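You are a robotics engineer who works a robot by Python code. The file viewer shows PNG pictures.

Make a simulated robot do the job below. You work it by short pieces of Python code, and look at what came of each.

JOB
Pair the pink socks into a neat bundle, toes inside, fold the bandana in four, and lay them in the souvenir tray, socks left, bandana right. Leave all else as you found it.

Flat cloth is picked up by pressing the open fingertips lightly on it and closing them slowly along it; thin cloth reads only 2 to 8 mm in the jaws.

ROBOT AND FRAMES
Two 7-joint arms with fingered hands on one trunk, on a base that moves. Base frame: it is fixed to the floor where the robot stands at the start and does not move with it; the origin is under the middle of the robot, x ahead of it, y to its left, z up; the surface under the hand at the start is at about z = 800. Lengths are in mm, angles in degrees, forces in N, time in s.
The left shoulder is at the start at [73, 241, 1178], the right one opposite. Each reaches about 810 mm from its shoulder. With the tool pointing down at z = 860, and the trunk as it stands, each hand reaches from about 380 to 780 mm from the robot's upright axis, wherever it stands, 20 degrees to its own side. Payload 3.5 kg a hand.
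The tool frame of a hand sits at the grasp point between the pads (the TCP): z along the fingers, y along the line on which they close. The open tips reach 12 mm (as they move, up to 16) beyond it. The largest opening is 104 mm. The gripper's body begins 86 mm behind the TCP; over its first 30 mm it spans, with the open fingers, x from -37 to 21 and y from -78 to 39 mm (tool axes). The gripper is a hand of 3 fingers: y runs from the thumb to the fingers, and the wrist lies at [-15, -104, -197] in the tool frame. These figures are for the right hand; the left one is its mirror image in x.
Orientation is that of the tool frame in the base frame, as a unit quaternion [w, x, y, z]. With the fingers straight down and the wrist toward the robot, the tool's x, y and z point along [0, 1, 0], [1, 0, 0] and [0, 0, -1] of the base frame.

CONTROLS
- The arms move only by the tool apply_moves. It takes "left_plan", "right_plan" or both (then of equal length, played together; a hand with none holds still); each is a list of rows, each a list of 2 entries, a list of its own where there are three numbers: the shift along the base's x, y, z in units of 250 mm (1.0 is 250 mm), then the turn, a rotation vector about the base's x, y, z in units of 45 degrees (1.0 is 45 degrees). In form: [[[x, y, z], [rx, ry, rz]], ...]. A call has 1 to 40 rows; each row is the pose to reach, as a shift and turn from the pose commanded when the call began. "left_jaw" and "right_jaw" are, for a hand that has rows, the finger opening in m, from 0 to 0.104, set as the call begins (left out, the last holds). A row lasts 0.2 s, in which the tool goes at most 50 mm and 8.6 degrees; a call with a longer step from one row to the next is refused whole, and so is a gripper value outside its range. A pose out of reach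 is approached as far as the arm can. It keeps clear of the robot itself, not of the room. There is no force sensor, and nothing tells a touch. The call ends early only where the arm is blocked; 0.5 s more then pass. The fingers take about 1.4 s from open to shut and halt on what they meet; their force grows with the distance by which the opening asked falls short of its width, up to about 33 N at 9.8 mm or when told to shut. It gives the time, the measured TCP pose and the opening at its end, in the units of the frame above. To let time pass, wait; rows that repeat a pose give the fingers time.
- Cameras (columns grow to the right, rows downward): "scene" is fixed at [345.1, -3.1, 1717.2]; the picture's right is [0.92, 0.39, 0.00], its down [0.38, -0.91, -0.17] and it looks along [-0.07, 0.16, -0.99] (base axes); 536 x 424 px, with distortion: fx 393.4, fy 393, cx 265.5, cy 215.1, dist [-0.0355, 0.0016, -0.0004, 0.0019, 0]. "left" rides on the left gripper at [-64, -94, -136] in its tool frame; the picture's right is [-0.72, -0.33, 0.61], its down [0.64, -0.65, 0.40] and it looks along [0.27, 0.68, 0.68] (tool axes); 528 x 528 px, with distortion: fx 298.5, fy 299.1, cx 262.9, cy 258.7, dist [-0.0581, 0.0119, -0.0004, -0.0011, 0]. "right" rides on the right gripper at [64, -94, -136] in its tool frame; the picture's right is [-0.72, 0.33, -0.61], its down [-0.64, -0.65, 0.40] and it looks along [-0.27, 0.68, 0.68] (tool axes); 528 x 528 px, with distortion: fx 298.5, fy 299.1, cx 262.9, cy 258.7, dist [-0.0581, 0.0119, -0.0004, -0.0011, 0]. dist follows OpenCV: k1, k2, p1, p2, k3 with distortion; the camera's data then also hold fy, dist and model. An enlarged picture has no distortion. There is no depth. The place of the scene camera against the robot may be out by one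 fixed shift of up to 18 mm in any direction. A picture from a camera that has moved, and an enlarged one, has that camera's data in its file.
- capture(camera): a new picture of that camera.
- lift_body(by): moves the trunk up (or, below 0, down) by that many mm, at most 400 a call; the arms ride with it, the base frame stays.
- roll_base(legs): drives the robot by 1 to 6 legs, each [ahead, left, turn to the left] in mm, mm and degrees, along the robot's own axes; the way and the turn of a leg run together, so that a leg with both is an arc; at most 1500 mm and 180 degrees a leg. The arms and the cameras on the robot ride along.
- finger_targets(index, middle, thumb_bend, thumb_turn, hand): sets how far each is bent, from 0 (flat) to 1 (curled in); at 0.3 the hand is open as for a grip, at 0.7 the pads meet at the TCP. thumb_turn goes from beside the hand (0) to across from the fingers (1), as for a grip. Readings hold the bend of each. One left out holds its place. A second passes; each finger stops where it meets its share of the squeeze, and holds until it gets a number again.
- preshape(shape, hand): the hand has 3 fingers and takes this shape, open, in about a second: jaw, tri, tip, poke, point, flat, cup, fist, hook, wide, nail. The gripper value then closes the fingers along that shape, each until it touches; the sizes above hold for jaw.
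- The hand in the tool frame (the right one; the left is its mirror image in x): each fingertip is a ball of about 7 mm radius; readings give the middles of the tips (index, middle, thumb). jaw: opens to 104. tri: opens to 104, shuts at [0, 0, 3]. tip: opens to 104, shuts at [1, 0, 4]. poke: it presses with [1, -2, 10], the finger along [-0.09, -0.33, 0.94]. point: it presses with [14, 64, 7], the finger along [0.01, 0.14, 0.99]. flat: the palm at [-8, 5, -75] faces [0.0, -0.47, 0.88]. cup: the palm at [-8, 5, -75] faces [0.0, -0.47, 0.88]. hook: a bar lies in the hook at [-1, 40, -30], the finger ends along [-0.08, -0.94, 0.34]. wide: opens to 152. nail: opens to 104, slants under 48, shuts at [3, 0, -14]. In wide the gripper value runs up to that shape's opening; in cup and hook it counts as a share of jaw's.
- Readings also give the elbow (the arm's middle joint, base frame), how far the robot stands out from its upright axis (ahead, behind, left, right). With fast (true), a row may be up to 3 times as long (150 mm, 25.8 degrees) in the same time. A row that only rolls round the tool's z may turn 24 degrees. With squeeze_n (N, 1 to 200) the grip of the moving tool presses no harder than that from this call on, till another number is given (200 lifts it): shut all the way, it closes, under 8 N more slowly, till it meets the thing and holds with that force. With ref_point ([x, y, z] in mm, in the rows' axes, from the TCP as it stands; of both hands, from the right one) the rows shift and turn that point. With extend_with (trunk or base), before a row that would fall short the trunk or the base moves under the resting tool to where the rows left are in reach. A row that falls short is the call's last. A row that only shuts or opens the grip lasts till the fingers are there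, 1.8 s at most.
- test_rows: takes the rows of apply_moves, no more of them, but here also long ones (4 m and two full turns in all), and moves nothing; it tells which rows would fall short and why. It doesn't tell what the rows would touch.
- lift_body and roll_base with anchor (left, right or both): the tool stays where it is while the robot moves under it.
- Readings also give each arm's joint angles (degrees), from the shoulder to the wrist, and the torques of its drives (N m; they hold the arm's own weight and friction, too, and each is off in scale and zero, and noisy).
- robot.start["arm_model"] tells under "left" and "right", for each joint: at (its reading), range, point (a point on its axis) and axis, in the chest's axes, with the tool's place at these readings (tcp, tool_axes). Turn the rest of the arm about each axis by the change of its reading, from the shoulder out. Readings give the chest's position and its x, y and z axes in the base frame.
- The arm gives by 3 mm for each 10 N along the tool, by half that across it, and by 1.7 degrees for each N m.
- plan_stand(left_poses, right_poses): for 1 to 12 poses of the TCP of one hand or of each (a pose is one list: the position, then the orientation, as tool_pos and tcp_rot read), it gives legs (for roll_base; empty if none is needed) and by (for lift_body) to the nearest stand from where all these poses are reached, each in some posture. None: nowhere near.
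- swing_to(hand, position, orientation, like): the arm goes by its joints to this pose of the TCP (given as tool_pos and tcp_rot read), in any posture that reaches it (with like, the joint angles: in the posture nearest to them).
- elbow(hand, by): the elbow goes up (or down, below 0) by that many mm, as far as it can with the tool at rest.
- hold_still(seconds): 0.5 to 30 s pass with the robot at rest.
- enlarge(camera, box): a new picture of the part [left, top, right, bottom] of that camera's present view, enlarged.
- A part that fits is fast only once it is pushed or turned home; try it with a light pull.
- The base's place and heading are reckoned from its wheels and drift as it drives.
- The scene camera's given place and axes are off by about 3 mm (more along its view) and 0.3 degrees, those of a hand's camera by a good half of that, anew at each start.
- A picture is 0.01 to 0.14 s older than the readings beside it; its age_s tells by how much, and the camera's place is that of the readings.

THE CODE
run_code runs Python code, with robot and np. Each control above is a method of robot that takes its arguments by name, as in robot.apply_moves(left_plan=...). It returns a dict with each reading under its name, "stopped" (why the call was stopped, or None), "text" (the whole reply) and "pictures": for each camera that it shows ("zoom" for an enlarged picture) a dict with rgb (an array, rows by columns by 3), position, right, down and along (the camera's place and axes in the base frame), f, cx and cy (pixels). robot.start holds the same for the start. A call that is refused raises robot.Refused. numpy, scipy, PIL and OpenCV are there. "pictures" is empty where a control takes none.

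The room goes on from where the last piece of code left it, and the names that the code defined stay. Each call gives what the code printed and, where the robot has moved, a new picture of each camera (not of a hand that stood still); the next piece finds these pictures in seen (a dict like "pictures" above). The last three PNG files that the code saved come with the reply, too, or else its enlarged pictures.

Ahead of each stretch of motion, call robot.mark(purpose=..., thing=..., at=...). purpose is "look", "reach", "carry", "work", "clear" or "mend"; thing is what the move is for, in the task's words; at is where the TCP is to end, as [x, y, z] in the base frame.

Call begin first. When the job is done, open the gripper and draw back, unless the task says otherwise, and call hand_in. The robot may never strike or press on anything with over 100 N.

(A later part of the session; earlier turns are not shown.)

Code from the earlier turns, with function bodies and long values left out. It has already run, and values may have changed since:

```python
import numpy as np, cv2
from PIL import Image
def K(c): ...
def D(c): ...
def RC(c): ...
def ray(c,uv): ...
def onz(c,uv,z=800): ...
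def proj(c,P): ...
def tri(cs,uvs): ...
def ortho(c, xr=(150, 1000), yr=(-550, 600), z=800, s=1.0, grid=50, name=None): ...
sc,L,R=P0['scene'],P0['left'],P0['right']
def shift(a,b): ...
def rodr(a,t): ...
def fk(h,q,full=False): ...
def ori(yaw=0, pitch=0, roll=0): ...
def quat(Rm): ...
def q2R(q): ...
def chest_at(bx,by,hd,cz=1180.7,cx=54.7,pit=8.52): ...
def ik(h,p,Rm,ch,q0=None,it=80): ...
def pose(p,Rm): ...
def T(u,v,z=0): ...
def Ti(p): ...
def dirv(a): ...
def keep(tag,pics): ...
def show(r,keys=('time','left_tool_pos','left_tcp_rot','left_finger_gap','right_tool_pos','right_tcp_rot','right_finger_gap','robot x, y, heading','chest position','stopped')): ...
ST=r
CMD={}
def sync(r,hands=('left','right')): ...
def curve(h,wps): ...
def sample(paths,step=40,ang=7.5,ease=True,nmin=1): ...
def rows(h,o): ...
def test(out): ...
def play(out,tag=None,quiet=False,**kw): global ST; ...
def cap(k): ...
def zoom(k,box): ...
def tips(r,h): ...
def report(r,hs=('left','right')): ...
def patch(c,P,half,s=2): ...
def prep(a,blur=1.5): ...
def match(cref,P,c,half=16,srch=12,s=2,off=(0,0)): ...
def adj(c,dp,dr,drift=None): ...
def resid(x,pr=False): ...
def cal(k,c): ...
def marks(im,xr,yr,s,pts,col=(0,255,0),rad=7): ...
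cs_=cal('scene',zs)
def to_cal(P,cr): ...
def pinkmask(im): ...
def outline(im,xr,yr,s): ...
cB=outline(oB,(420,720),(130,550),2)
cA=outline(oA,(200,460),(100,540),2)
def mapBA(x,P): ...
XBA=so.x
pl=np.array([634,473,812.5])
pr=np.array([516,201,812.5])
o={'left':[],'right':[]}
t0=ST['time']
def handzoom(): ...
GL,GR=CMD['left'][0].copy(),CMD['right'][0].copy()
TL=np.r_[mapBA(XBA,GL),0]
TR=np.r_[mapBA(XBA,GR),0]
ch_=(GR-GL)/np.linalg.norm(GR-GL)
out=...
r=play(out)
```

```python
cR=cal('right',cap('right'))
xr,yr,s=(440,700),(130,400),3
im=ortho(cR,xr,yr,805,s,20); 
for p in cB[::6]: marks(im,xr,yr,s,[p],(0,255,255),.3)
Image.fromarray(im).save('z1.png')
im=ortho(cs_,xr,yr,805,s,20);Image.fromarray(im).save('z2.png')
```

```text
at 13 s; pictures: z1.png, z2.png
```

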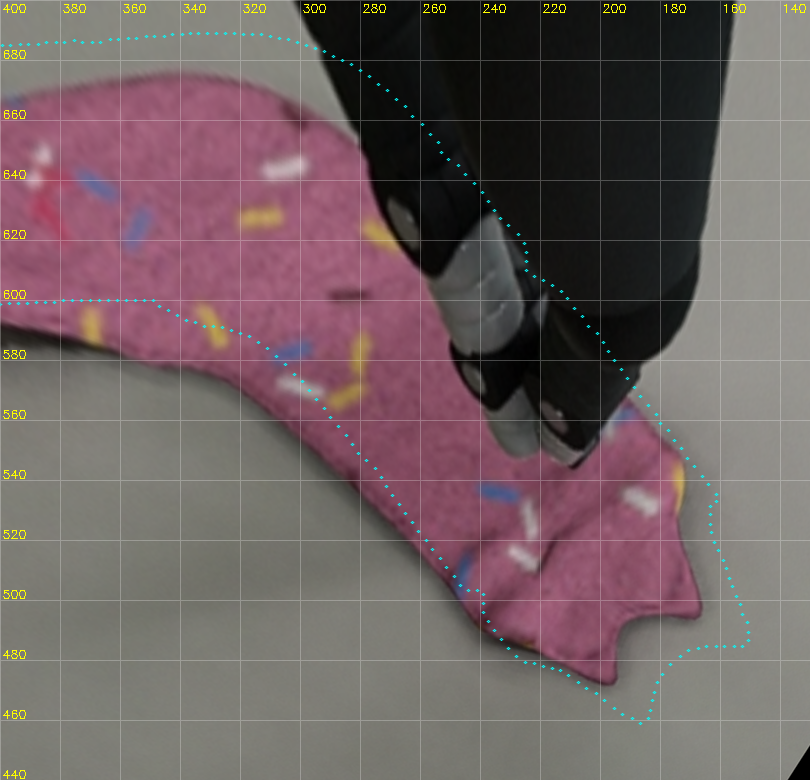

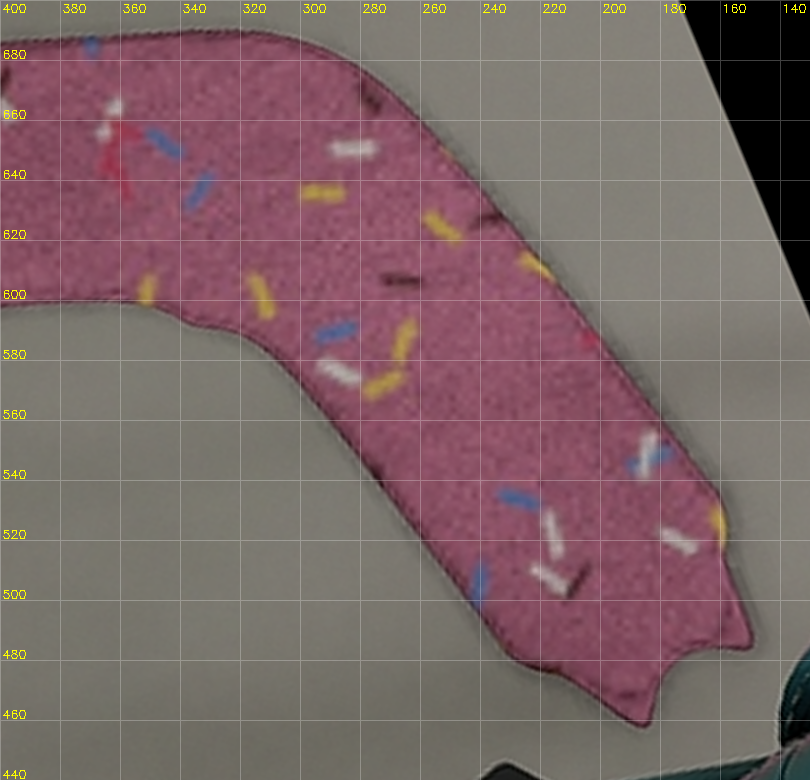

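```python
robot.mark(purpose='mend',thing='toe of the far pink sock',at=[526,223,812])
pr=np.array([526.,222,811.5])
out=sample({'right':[(pr+[-1,-1,22],ori(43,1.3)),(pr,ori(44,1.3))]},step=12)
r=play(out,right_jaw=0.064,squeeze_n=20)
print(tips(r,'right').round(1))
def rz(): Image.fromarray(zoom('right',[110,200,370,460])['rgb']).save('z2.png')
rz()
```

```text
t 15.2 stopped None chest [23.2, 293.6, 1181.6]
  right [526.9 222.8 813.3] err [0.9 0.8 1.8] ang 0.3 gap 64.6 tips [[6.7, 38.7, 4.6], [-10.6, 38.6, 4.0], [-0.8, -40.6, 2.9]] 
     q [58.5, 4.7, -56.9, 68.9, 49.1, -58.9, -10.8] tau [12.36, -3.98, 3.31, 3.87, 0.17, 0.27, 0.18] elb [213. -41. 998.]
[[550.3 254.5 809.6]
 [562.2 241.9 810.2]
 [498.2 194.2 809.4]]
at 15 s; pictures: scene, right, z2.png
```

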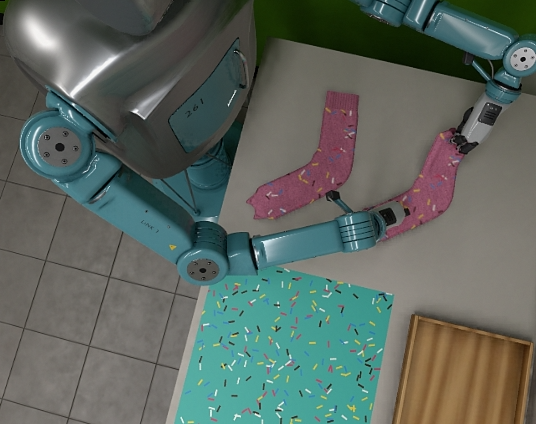

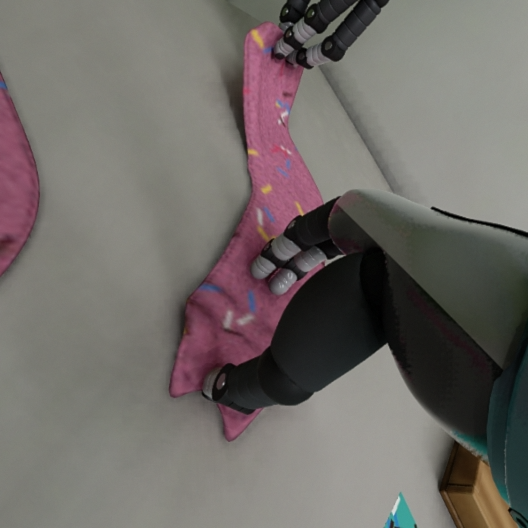

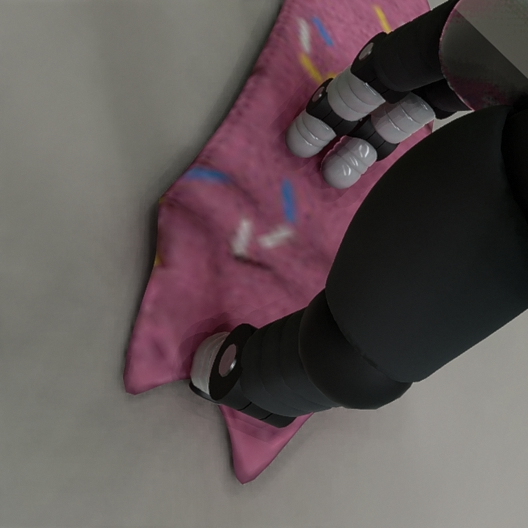

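```python
o={'right':[(np.r_[pr[:2],810.0]+f*20*dirv(44),ori(44,1.3)) for f in (.15,.35,.55,.75,.9,1)]}
t0=ST['time']
r=play(o,right_jaw=0.024,squeeze_n=7)
print(r['time']-t0,tips(r,'right').round(1));rz()
```

```text
t 16.9 stopped None chest [23.2, 293.7, 1181.6]
  right [541.1 236.6 812.6] err [0.7 0.7 2.6] ang 0.3 gap 20.4 tips [[6.1, 11.1, 2.9], [-11.3, 13.5, 3.2], [0.6, -15.0, 2.7]] 
     q [60.3, 0.7, -56.9, 61.9, 49.7, -57.0, -13.1] tau [12.02, -3.12, 3.23, 3.05, -0.02, 0.07, 0.06] elb [ 228.  -22. 1003.]
1.6999999999999993 [[545.  248.7 810. ]
 [558.7 237.8 809.7]
 [529.9 226.7 809.5]]
at 17 s; pictures: scene, right, z2.png
```

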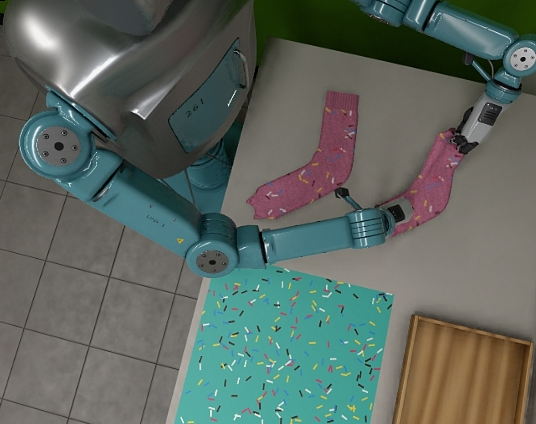

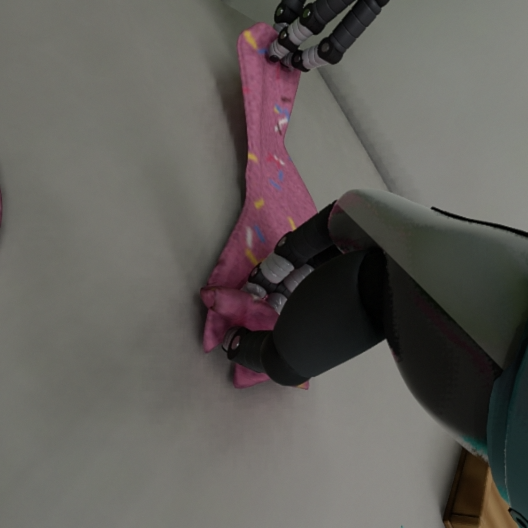

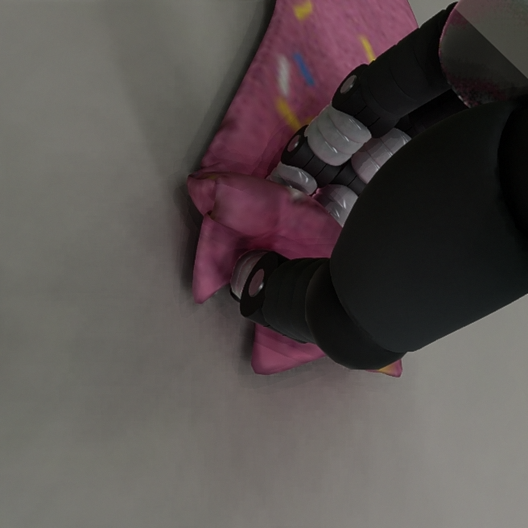

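```python
p=CMD['right'][0]
o={'right':[(p+f*6*dirv(44),ori(44,1.3)) for f in (.4,.8,1)]}
r=play(o,right_jaw=0.0,squeeze_n=14)
GR=CMD['right'][0].copy(); tipsR=tips(r,'right'); print(tipsR.round(1))
robot.mark(purpose='carry',thing='far pink sock onto the near one',at=[float(TL[0]),float(TL[1]),820])
out=sample({'right':[(GR+[0,0,14],ori(44,1)),(GR+[-10,0,55],ori(44))]},step=15)
r=play(out);rz()
```

```text
t 18.0 stopped None chest [23.2, 293.6, 1181.6]
  right [544.1 241.1 811.9] err [-0.6  1.   1.9] ang 0.2 gap 9.1 tips [[5.8, 6.9, 3.0], [-11.4, 7.2, 2.1], [1.1, -9.9, 0.9]] 
     q [61.0, -0.8, -56.8, 59.5, 49.8, -56.5, -13.6] tau [11.92, -3.68, 2.77, 3.37, 0.13, 0.26, 0.14] elb [ 232.  -15. 1008.]
[[545.1 250.1 809.1]
 [557.2 237.9 810. ]
 [536.2 235.1 810.8]]
t 19.6 stopped None chest [23.6, 293.7, 1181.1]
  right [533.3 240.  864.3] err [-1.4 -0.1 -0.7] ang 0.2 gap 0.6 tips [[4.6, 5.0, 4.4], [-10.9, 3.2, 4.0], [1.5, -9.8, 3.1]] 
     q [65.0, 1.9, -57.4, 68.8, 50.9, -65.2, -6.9] tau [14.23, -3.75, 4.03, 3.62, 0.23, 0.49, 0.16] elb [ 234.  -34. 1023.]
at 20 s; pictures: scene, right, z2.png
```

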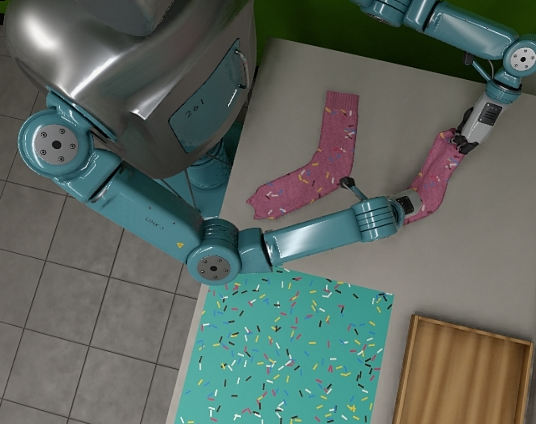

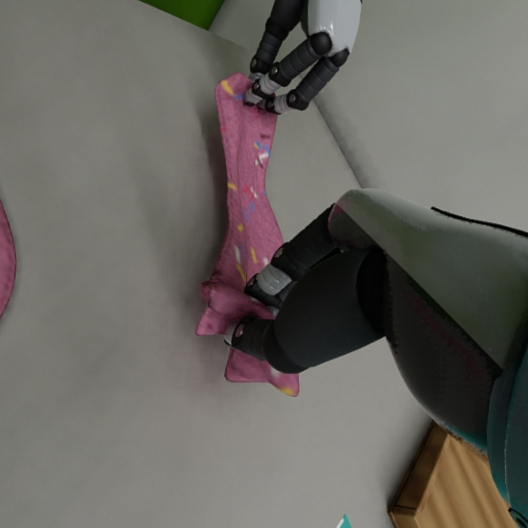

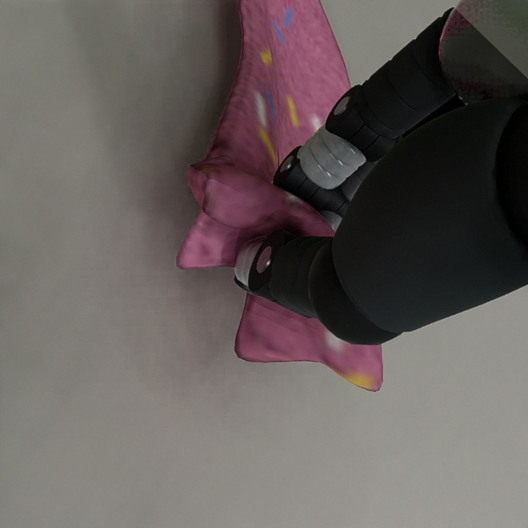

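```python
ML=np.array([636.5,449.7]);MR=np.array([552,237.8])
TL=np.r_[mapBA(XBA,ML),0];TR=np.r_[mapBA(XBA,MR),0];print(TL,TR)
nrm=dirv(np.degrees(np.arctan2(*(TL-TR)[1::-1]))-90);print(nrm)
yl,yr_=-76,49
l0,r0=CMD['left'][0],CMD['right'][0]
l1=TL+38*nrm+[0,0,892];r1=TR+38*nrm+[0,0,892]
out=sample({'left':[(l0*.7+l1*.3+[0,0,35],ori(-83)),(l0*.25+l1*.75+[0,0,24],ori(-78)),(l1,ori(yl))],
            'right':[(r0*.7+r1*.3+[0,0,35]+[1,3,0],ori(45)),(r0*.25+r1*.75+[0,0,24],ori(48)),(r1,ori(yr_))]},step=25)
test(out)
r=play(out)
def topview(xr,yr,z=805,s=2.2,name='z1.png',extra=None,grid=20):
    P=np.array([[x,y,z] for x in xr for y in yr]);uv=proj(sc,P)
    box=[max(0,uv[:,0].min()-5),max(0,uv[:,1].min()-5),min(536,uv[:,0].max()+5),min(424,uv[:,1].max()+5)]
    c=cal('scene',zoom('scene',box));im=ortho(c,xr,yr,z,s,grid)
    if extra is not None: marks(im,xr,yr,s,extra,(0,255,255),.3)
    Image.fromarray(im).save(name);return c
_=topview((200,520),(100,560),extra=cA[::8])
```

```text
[354.12877735 438.74225382   0.        ] [307.50649197 215.43031391   0.        ]
[ 0.97889371 -0.20437     0.        ]
11 rows: every row is in reach
left fingertips at the last pose, as now bent (base frame): [[387.0, 427.0, 887.0], [403.0, 432.0, 887.0], [391.0, 441.0, 888.0]]
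right fingertips at the last pose, as now bent (base frame): [[344.0, 215.0, 888.0], [355.0, 203.0, 889.0], [337.0, 200.0, 889.0]]
t 22.3 stopped None chest [23.5, 293.6, 1181.1]
  left [392.1 433.8 891. ] err [ 0.8  2.8 -1. ] ang 0.2 gap 0.0 tips [[-5.9, 3.5, 4.0], [10.4, 2.0, 3.9], [1.6, -10.8, 3.4]] 
     q [13.4, 43.8, -3.6, 131.1, 69.2, -86.6, -23.1] tau [4.78, 5.07, 2.78, 2.0, 0.33, 0.49, 0.03] elb [315. 667. 962.]
  right [343.7 208.4 893.1] err [-1.   0.7  1.1] ang 0.2 gap 0.7 tips [[4.6, 5.0, 4.4], [-9.9, 1.7, 2.9], [1.5, -9.8, 3.1]] 
     q [50.5, 25.3, -57.4, 124.3, 46.9, -81.1, 12.8] tau [9.56, -0.65, 4.44, 3.7, 0.14, 0.47, 0.06] elb [ 130. -119.  976.]
at 22 s; pictures: scene, right, left, z1.png
```

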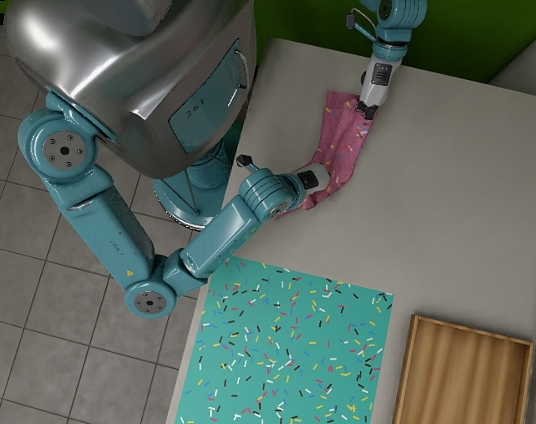

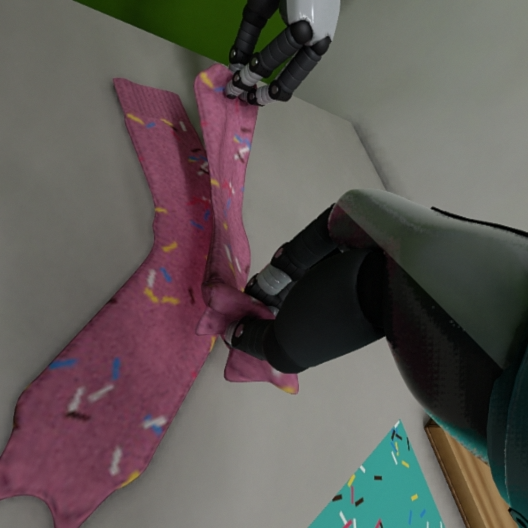

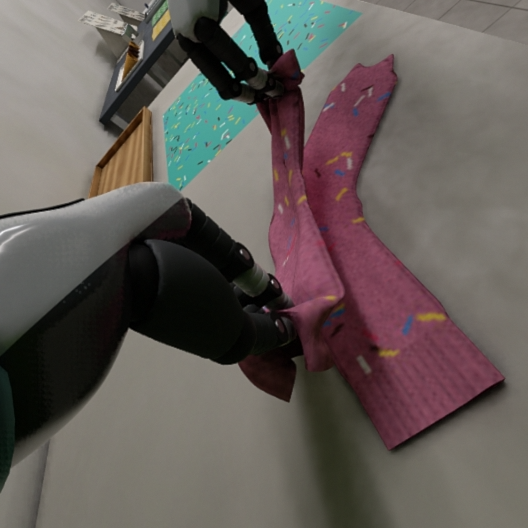

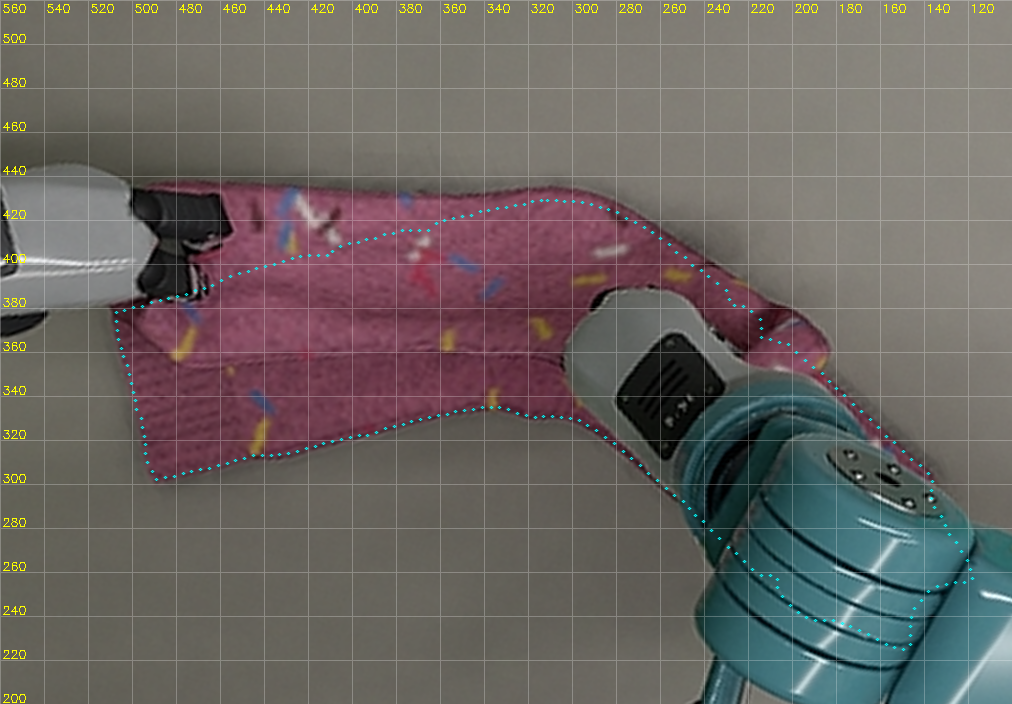

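```python
wl=[(TL+d*nrm+[0,-1.5,z],ori(yl,p)) for d,z,p in ((20,870,0),(5,842,.5),(-1,817,1.3))]
wr=[(TR+d*nrm+[0,0,z],ori(yr_,p)) for d,z,p in ((20,870,0),(5,842,.5),(-1,817,1.3))]
out=sample({'left':wl,'right':wr},step=14)
r=play(out)
_=topview((200,520),(100,560),extra=cA[::8],name='z3.png')
handzoom()
```

```text
t 24.5 stopped None chest [23.4, 293.6, 1181.4]
  left [355.2 438.9 815.5] err [ 2.1  1.5 -1.5] ang 0.4 gap 0.0 tips [[-5.9, 3.5, 4.0], [11.0, 1.4, 3.2], [1.6, -10.8, 3.4]] 
     q [-4.1, 41.0, -2.4, 131.1, 61.7, -75.1, -32.6] tau [2.8, 4.36, 2.19, 2.65, 0.14, 0.26, 0.11] elb [246. 687. 951.]
  right [304.  216.5 818.9] err [-2.5  0.9  1.9] ang 0.2 gap 0.7 tips [[4.6, 5.0, 4.4], [-9.9, 1.7, 2.9], [1.5, -9.8, 3.1]] 
     q [38.9, 29.4, -63.3, 125.3, 34.8, -70.8, 11.8] tau [7.82, -0.87, 4.1, 4.09, 0.03, 0.52, 0.22] elb [  78. -118.  946.]
at 25 s; pictures: scene, right, left, z3.png, z1.png, z2.png
```

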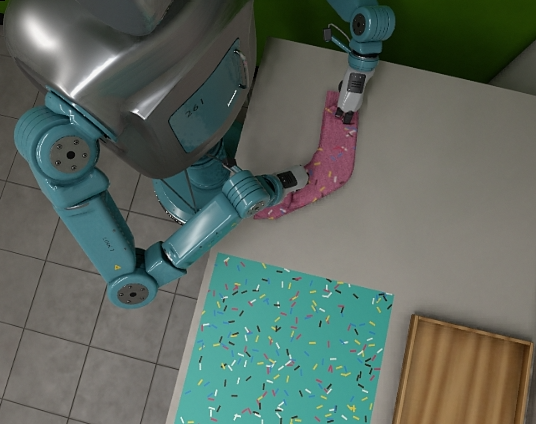

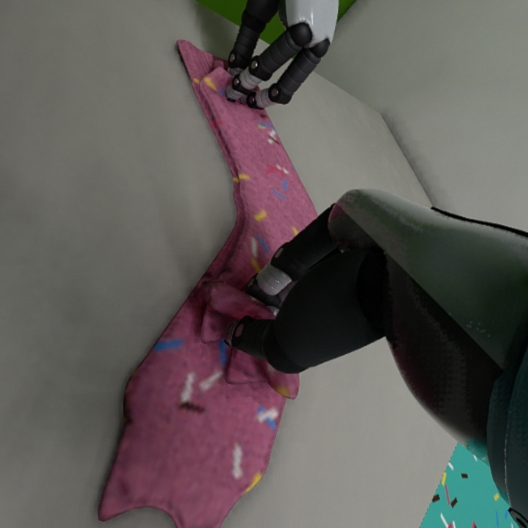

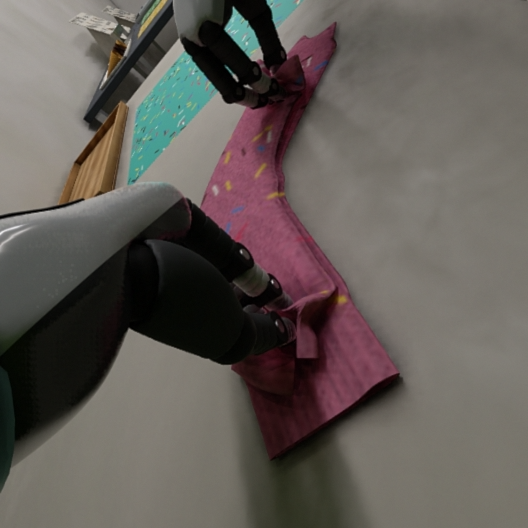

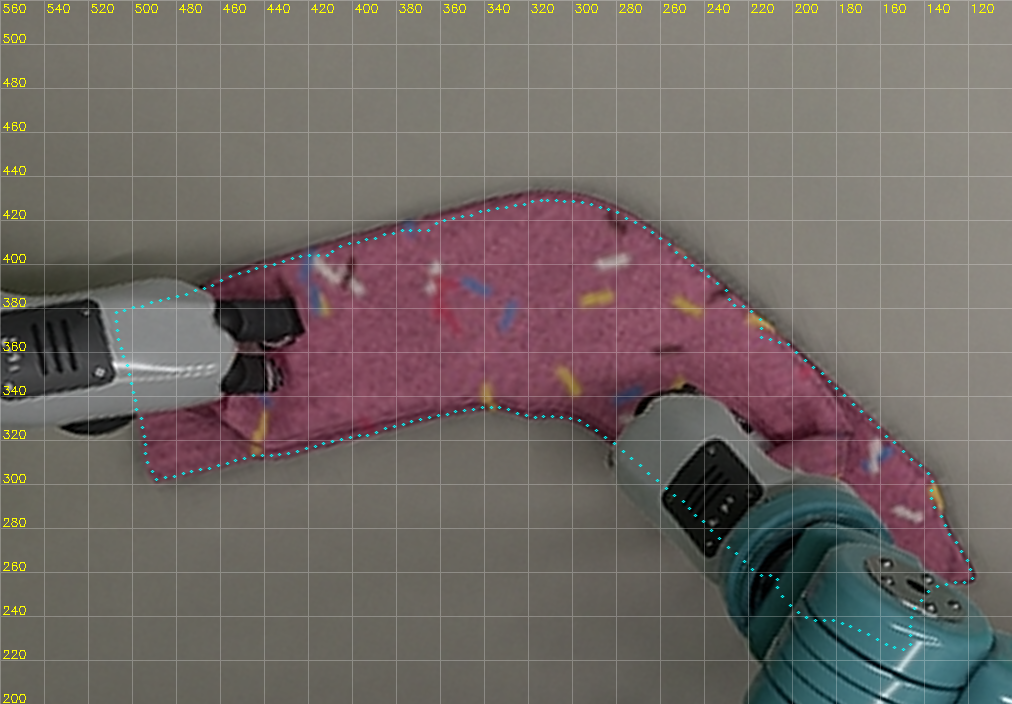

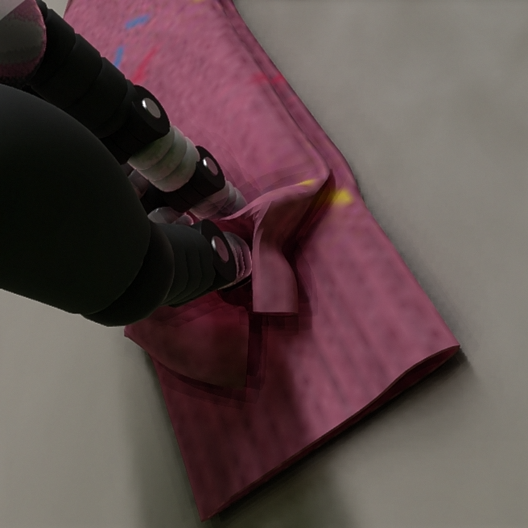

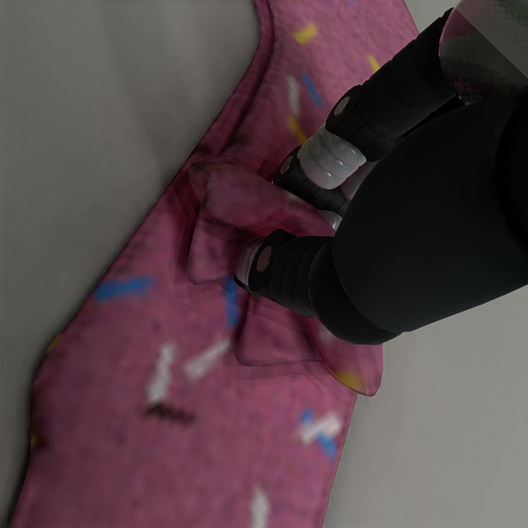

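```python
robot.mark(purpose='work',thing='smooth the ends of the top sock',at=[float(TL[0]),float(TL[1]),816])
l0=CMD['left'][0].copy();r0=CMD['right'][0].copy()
l0[2]=816.0;r0[2]=813.0
prev=0
for f in (.5,1.0):
    fs=[prev+(f-prev)*a for a in (.6,1)]
    o={'left':[(l0-a*21*dirv(yl),ori(yl,2)) for a in fs],'right':[(r0-a*32*dirv(yr_),ori(yr_,2)) for a in fs]}
    r=play(o,left_jaw=0.042*f,right_jaw=0.064*f,squeeze_n=20);prev=f
print(tips(r,'left').round(1),tips(r,'right').round(1))
handzoom()
```

```text
t 25.4 stopped None chest [23.4, 293.5, 1181.4]
  left [351.8 447.7 816.3] err [1.2 0.1 0.3] ang 0.0 gap 21.6 tips [[-6.4, 19.8, 2.2], [11.5, 16.9, 3.8], [-0.5, -16.2, 2.6]] 
     q [-7.3, 41.9, 0.6, 130.9, 64.2, -73.2, -35.1] tau [2.1, 5.16, 2.25, 2.41, -0.05, -0.08, 0.07] elb [239. 695. 959.]
  right [295.1 203.7 815.1] err [-0.9  0.1  2.1] ang 0.3 gap 32.6 tips [[5.4, 26.9, 3.9], [-10.5, 26.3, 2.7], [-0.2, -23.4, 2.5]] 
     q [36.7, 33.1, -62.8, 127.5, 34.5, -67.7, 11.1] tau [7.62, 0.32, 3.87, 3.74, 0.15, 0.21, 0.15] elb [  62. -128.  950.]
t 26.4 stopped None chest [23.3, 293.4, 1181.4]
  left [349.2 458.1 813.8] err [ 1.1  0.3 -2.2] ang 0.0 gap 42.8 tips [[-6.0, 27.5, 4.5], [10.9, 30.2, 4.2], [0.0, -28.3, 3.5]] 
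     q [-9.5, 42.9, 2.9, 131.0, 65.9, -72.6, -36.6] tau [1.75, 5.65, 2.18, 2.02, -0.31, -0.25, 0.05] elb [234. 704. 959.]
  right [286.3 191.3 814. ] err [ 0.8 -0.2  1. ] ang 0.2 gap 65.6 tips [[7.1, 39.9, 4.4], [-10.6, 39.9, 4.0], [-0.1, -41.9, 1.7]] 
     q [35.4, 36.2, -62.3, 129.9, 34.8, -66.9, 11.0] tau [6.31, 1.25, 3.24, 3.06, 0.01, 0.28, 0.04] elb [  43. -137.  954.]
[[350.1 429.8 810.2]
 [367.1 431.3 810.6]
 [342.4 485.4 809.3]] [[307.2 226.2 811.1]
 [320.6 214.6 811.5]
 [258.9 159.7 810.7]]
at 27 s; pictures: scene, right, left, z1.png, z2.png
```

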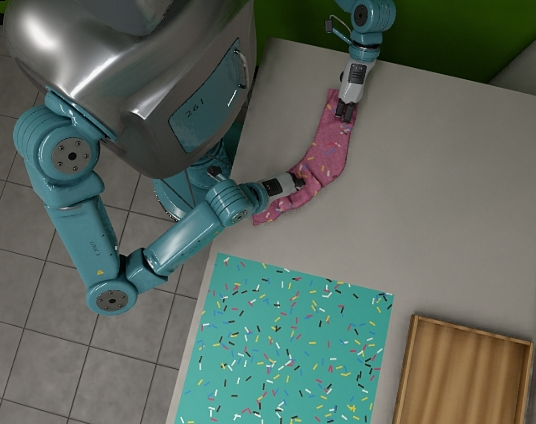

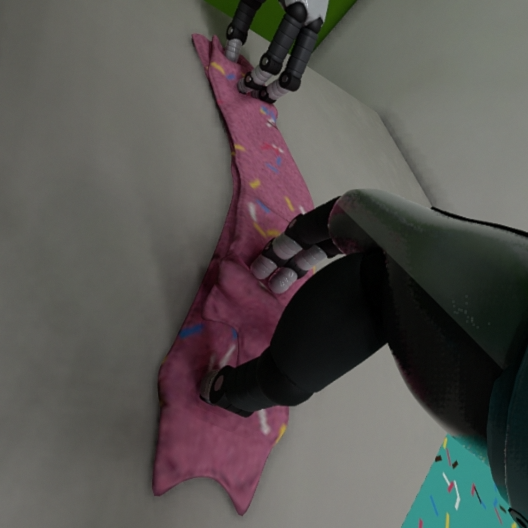

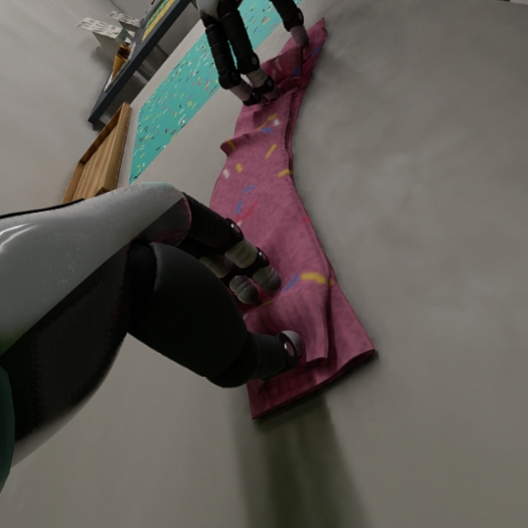

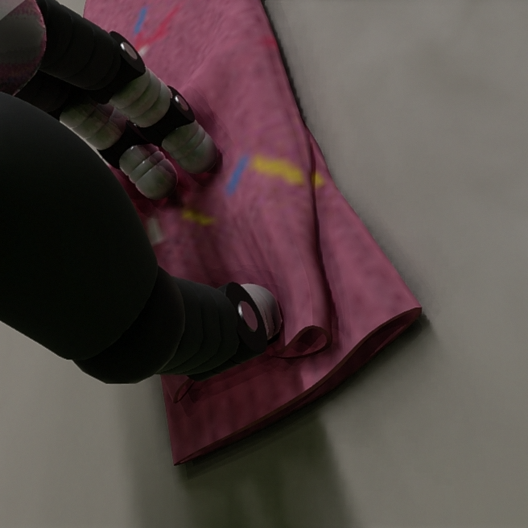

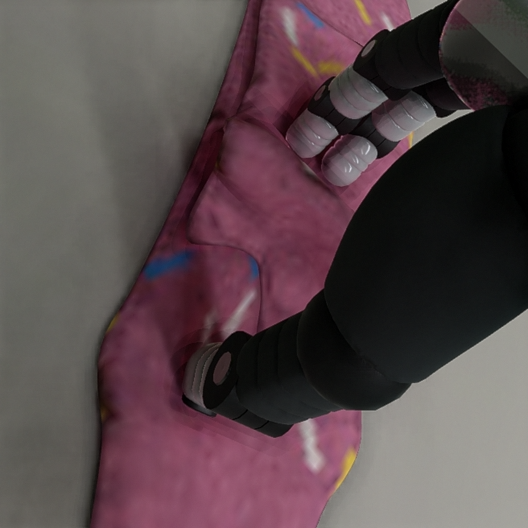

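```python
_=topview((200,520),(80,560),extra=cA[::8],name='z3.png')
xr,yr,s=(200,460),(90,400),3
im=ortho(cal('right',zoom('right',[90,110,400,528])),xr,yr,807,s,20);marks(im,xr,yr,s,cA[::6],(0,255,255),.3);marks(im,xr,yr,s,tips(ST,'right'));Image.fromarray(im).save('z1.png')
Image.fromarray(zoom('left',[190,0,370,200])['rgb']).save('z2.png')
```

```text
at 28 s; pictures: z3.png, z1.png, z2.png
```

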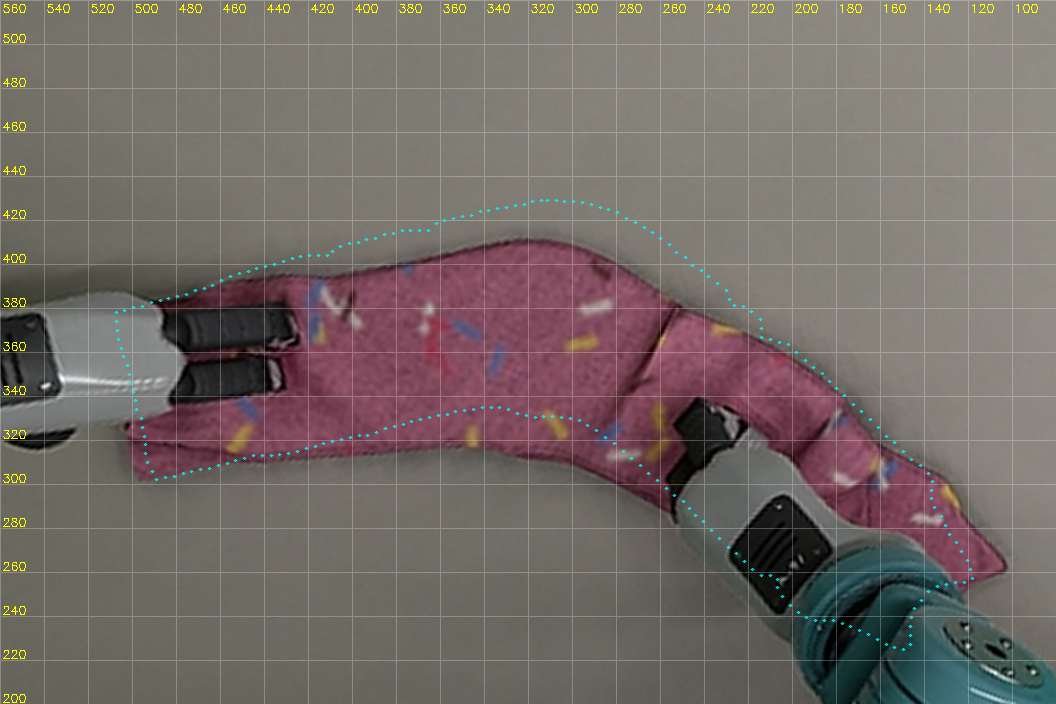

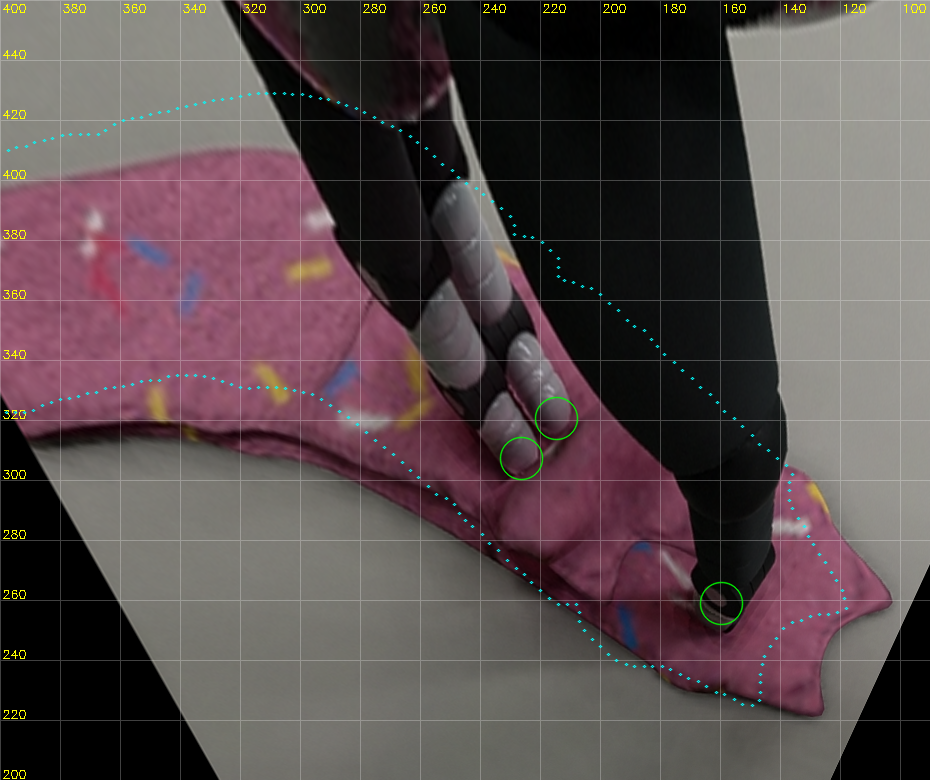

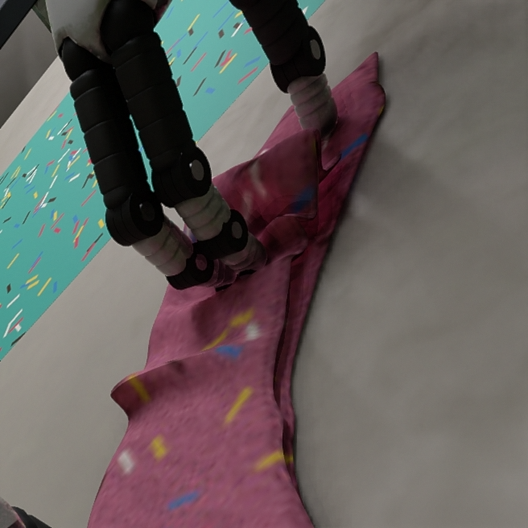

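```python
robot.mark(purpose='mend',thing='pleated toe of the top sock',at=[290,208,820])
r0=CMD['right'][0].copy()
out=sample({'right':[(r0+[0,0,20],ori(49,2)),(np.array([290,207,846.]),ori(52,1))]},step=15)
r=play(out)
xr,yr,s=(200,460),(90,400),3
def rtop(xr,yr,z=807,s=3,name='z1.png',h='right'):
    c=cal(h,cap(h));im=ortho(c,xr,yr,z,s,20);marks(im,xr,yr,s,tips(ST,h));Image.fromarray(im).save(name);return c
c=rtop(xr,yr)
Image.fromarray(zoom('left',[190,0,370,200])['rgb']).save('z2.png');Image.fromarray(zoom('right',[110,200,370,460])['rgb']).save('z3.png')
```

```text
t 28.9 stopped None chest [23.3, 293.5, 1181.4]
  right [289.2 207.6 845.7] err [-0.8  0.6 -0.3] ang 0.2 gap 63.0 tips [[7.1, 39.9, 4.4], [-12.6, 39.3, 3.4], [-0.1, -39.7, 3.0]] 
     q [41.0, 31.9, -62.0, 131.1, 39.6, -74.2, 11.5] tau [7.52, 0.03, 3.86, 4.06, 0.07, 0.64, 0.17] elb [  78. -133.  958.]
at 29 s; pictures: scene, right, z1.png, z2.png, z3.png
```

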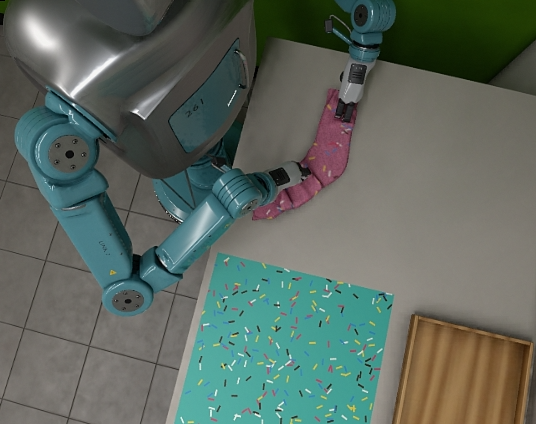

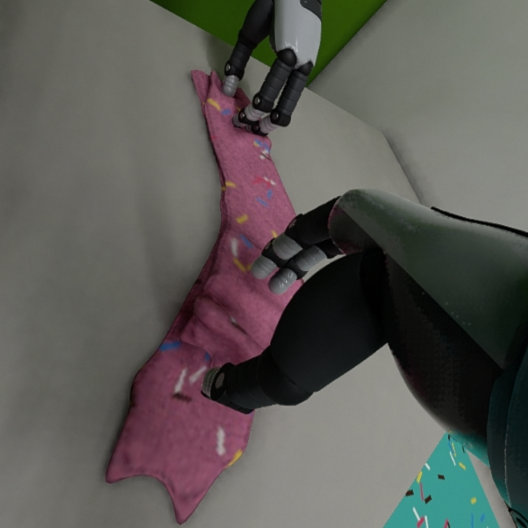

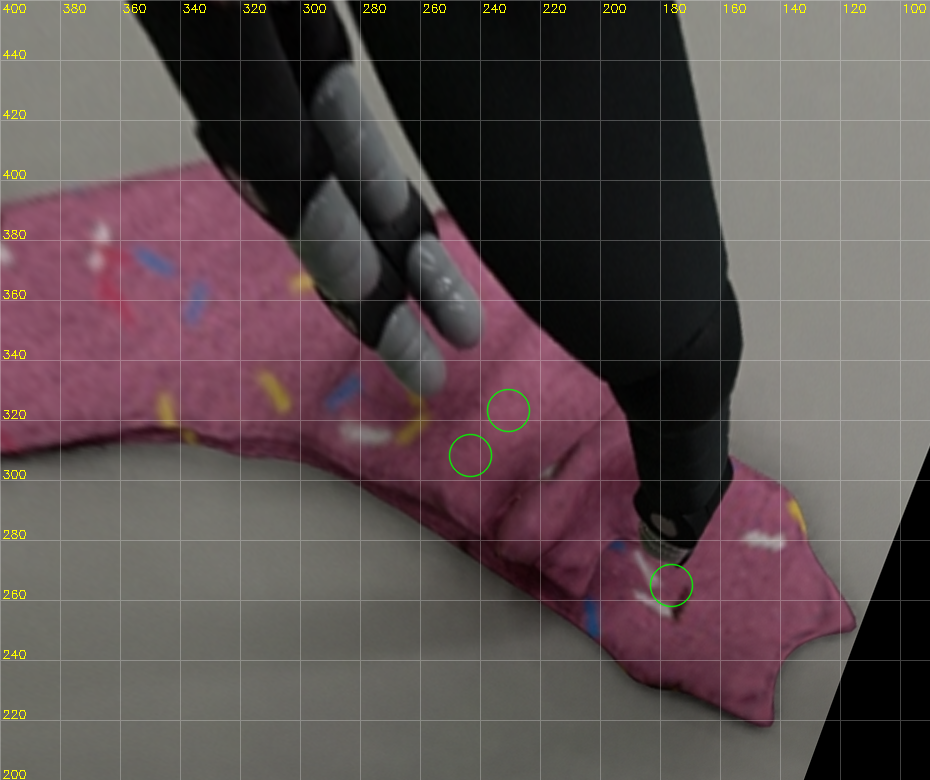

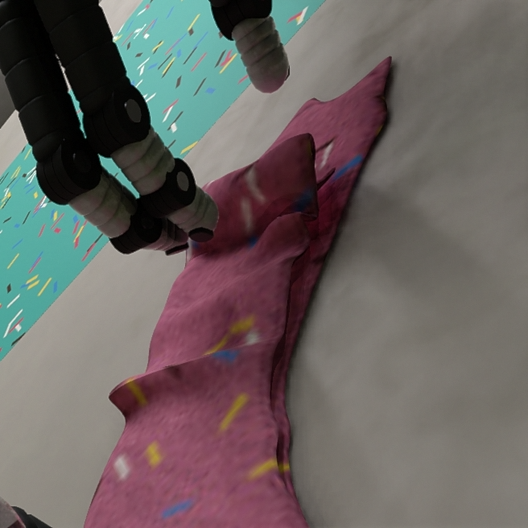

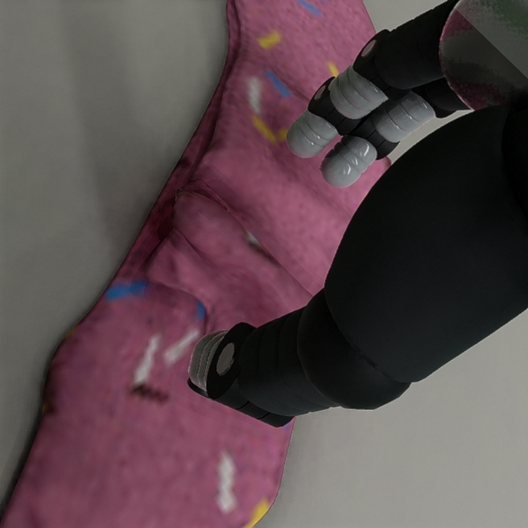

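```python
zl=cal('left',zoom('left',[190,0,370,200]));zr=cal('right',zoom('right',[110,200,370,460]))
for a,b in [((308,136),(179,196)),((249,176),(252,240)),((333,171),(148,279)),((389,58),None)]:
    if b: 
        P,e=tri([zl,zr],[a,b]);print(P.round(1),e)
for z in (807,812): print(z,onz(zr,[(148,279),(185,288),(206,312),(212,335)],z).round())
Image.fromarray(zoom('right',[160,270,290,400])['rgb']).save('z3.png')
_=topview((200,440),(90,340),name='z1.png',s=3)
```

```text
[263.7 224.7 829.8] [array([ 2.3, -0.6]), array([2.9, 0.1])]
[288.7 210.9 828.9] [array([ 3.1, -0.3]), array([ 3.8, -0.2])]
[262.6 205.5 806.3] [array([ 1.7, -0.5]), array([ 2.4, -0. ])]
807 [[262. 205. 807.]
 [274. 202. 807.]
 [280. 193. 807.]
 [282. 186. 807.]]
812 [[259. 204. 812.]
 [271. 201. 812.]
 [277. 193. 812.]
 [279. 186. 812.]]
at 29 s; pictures: z3.png, z1.png
```

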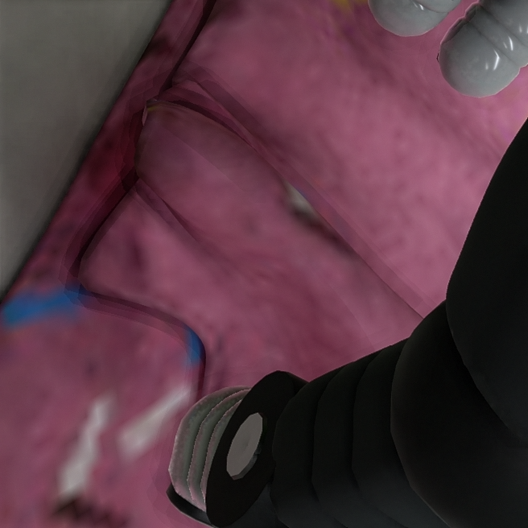

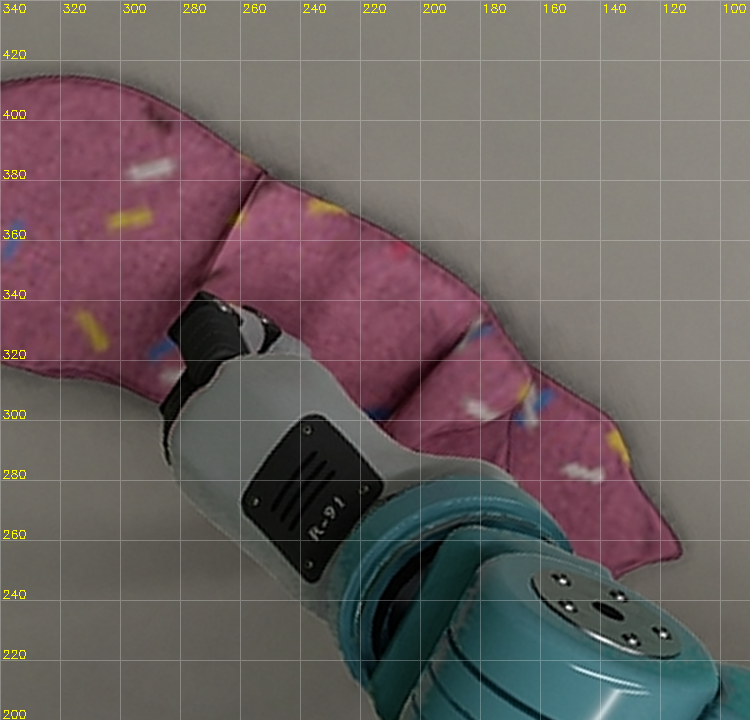

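```python
def bytip(h,P,Rm,which=2,tip=None):
    t=np.array(ST[h+'_fingertips'],float)
    t=np.array(tip,float) if tip is not None else (t[which] if which<3 else t[:2].mean(0))
    return (np.array(P,float)-Rm@t,Rm)
Rs=ori(55,10)
out=sample({'right':[bytip('right',(275,189,833),ori(54,7)),bytip('right',(285,203,823),Rs),bytip('right',(290,210,817),Rs)]},step=10)
r=play(out);print(tips(r,'right').round(1))
Image.fromarray(zoom('left',[190,0,370,200])['rgb']).save('z2.png');Image.fromarray(zoom('right',[110,250,370,510])['rgb']).save('z3.png')
```

```text
t 30.4 stopped None chest [23.4, 293.5, 1181.4]
  right [311.5 243.1 827. ] err [-0.5  1.4  0.2] ang 0.1 gap 63.0 tips [[7.1, 39.9, 4.4], [-12.6, 39.3, 3.4], [-0.1, -39.7, 3.0]] 
     q [37.2, 29.8, -63.1, 124.4, 37.0, -59.9, 4.8] tau [7.17, -0.7, 3.29, 4.51, -0.04, 0.69, 0.15] elb [  74. -117.  945.]
[[328.6 280.  829.6]
 [344.3 268.1 830.5]
 [289.5 211.4 817.1]]
at 31 s; pictures: scene, right, z2.png, z3.png
```

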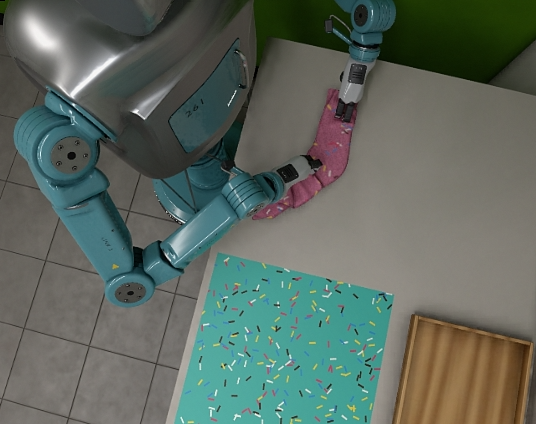

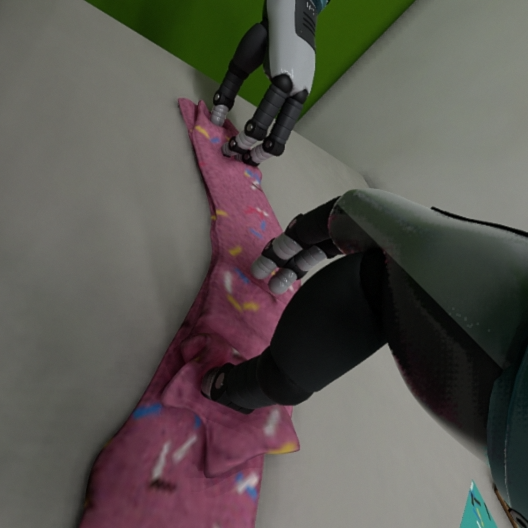

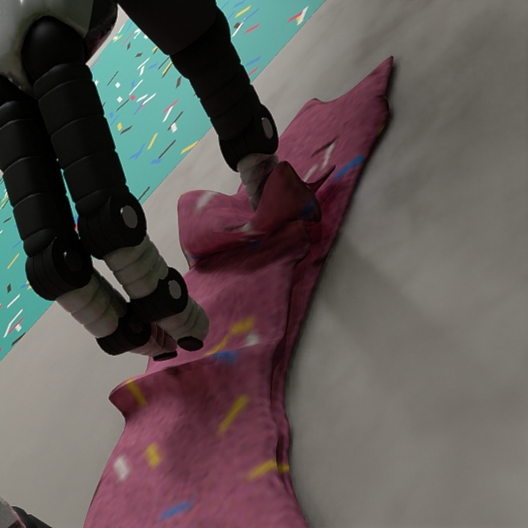

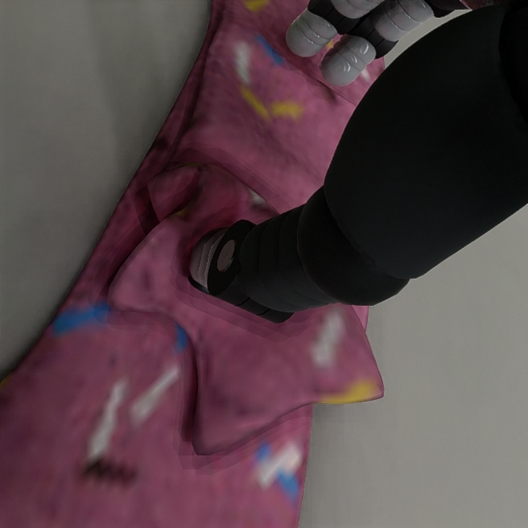

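```python
out=sample({'right':[bytip('right',(280,196,814.5),Rs),bytip('right',(266,176,813),Rs),bytip('right',(254,158,812.5),Rs)]},step=10)
r=play(out);print(tips(r,'right').round(1))
Image.fromarray(zoom('left',[190,0,370,200])['rgb']).save('z2.png');Image.fromarray(zoom('right',[110,250,370,510])['rgb']).save('z3.png')
_=topview((200,460),(80,560),name='z1.png')
```

```text
t 32.6 stopped None chest [23.4, 293.5, 1181.4]
  right [274.4 189.4 823.2] err [-1.6 -0.3  0.9] ang 0.3 gap 63.0 tips [[7.1, 39.9, 4.4], [-12.6, 39.3, 3.4], [-0.1, -39.7, 3.0]] 
     q [32.6, 43.2, -60.9, 132.1, 40.2, -53.9, 2.5] tau [6.23, 0.83, 3.4, 4.33, 0.05, 0.5, 0.27] elb [  15. -159.  971.]
[[291.7 226.2 825.9]
 [307.3 214.3 826.8]
 [252.3 157.8 813.2]]
at 33 s; pictures: scene, right, z2.png, z3.png, z1.png
```

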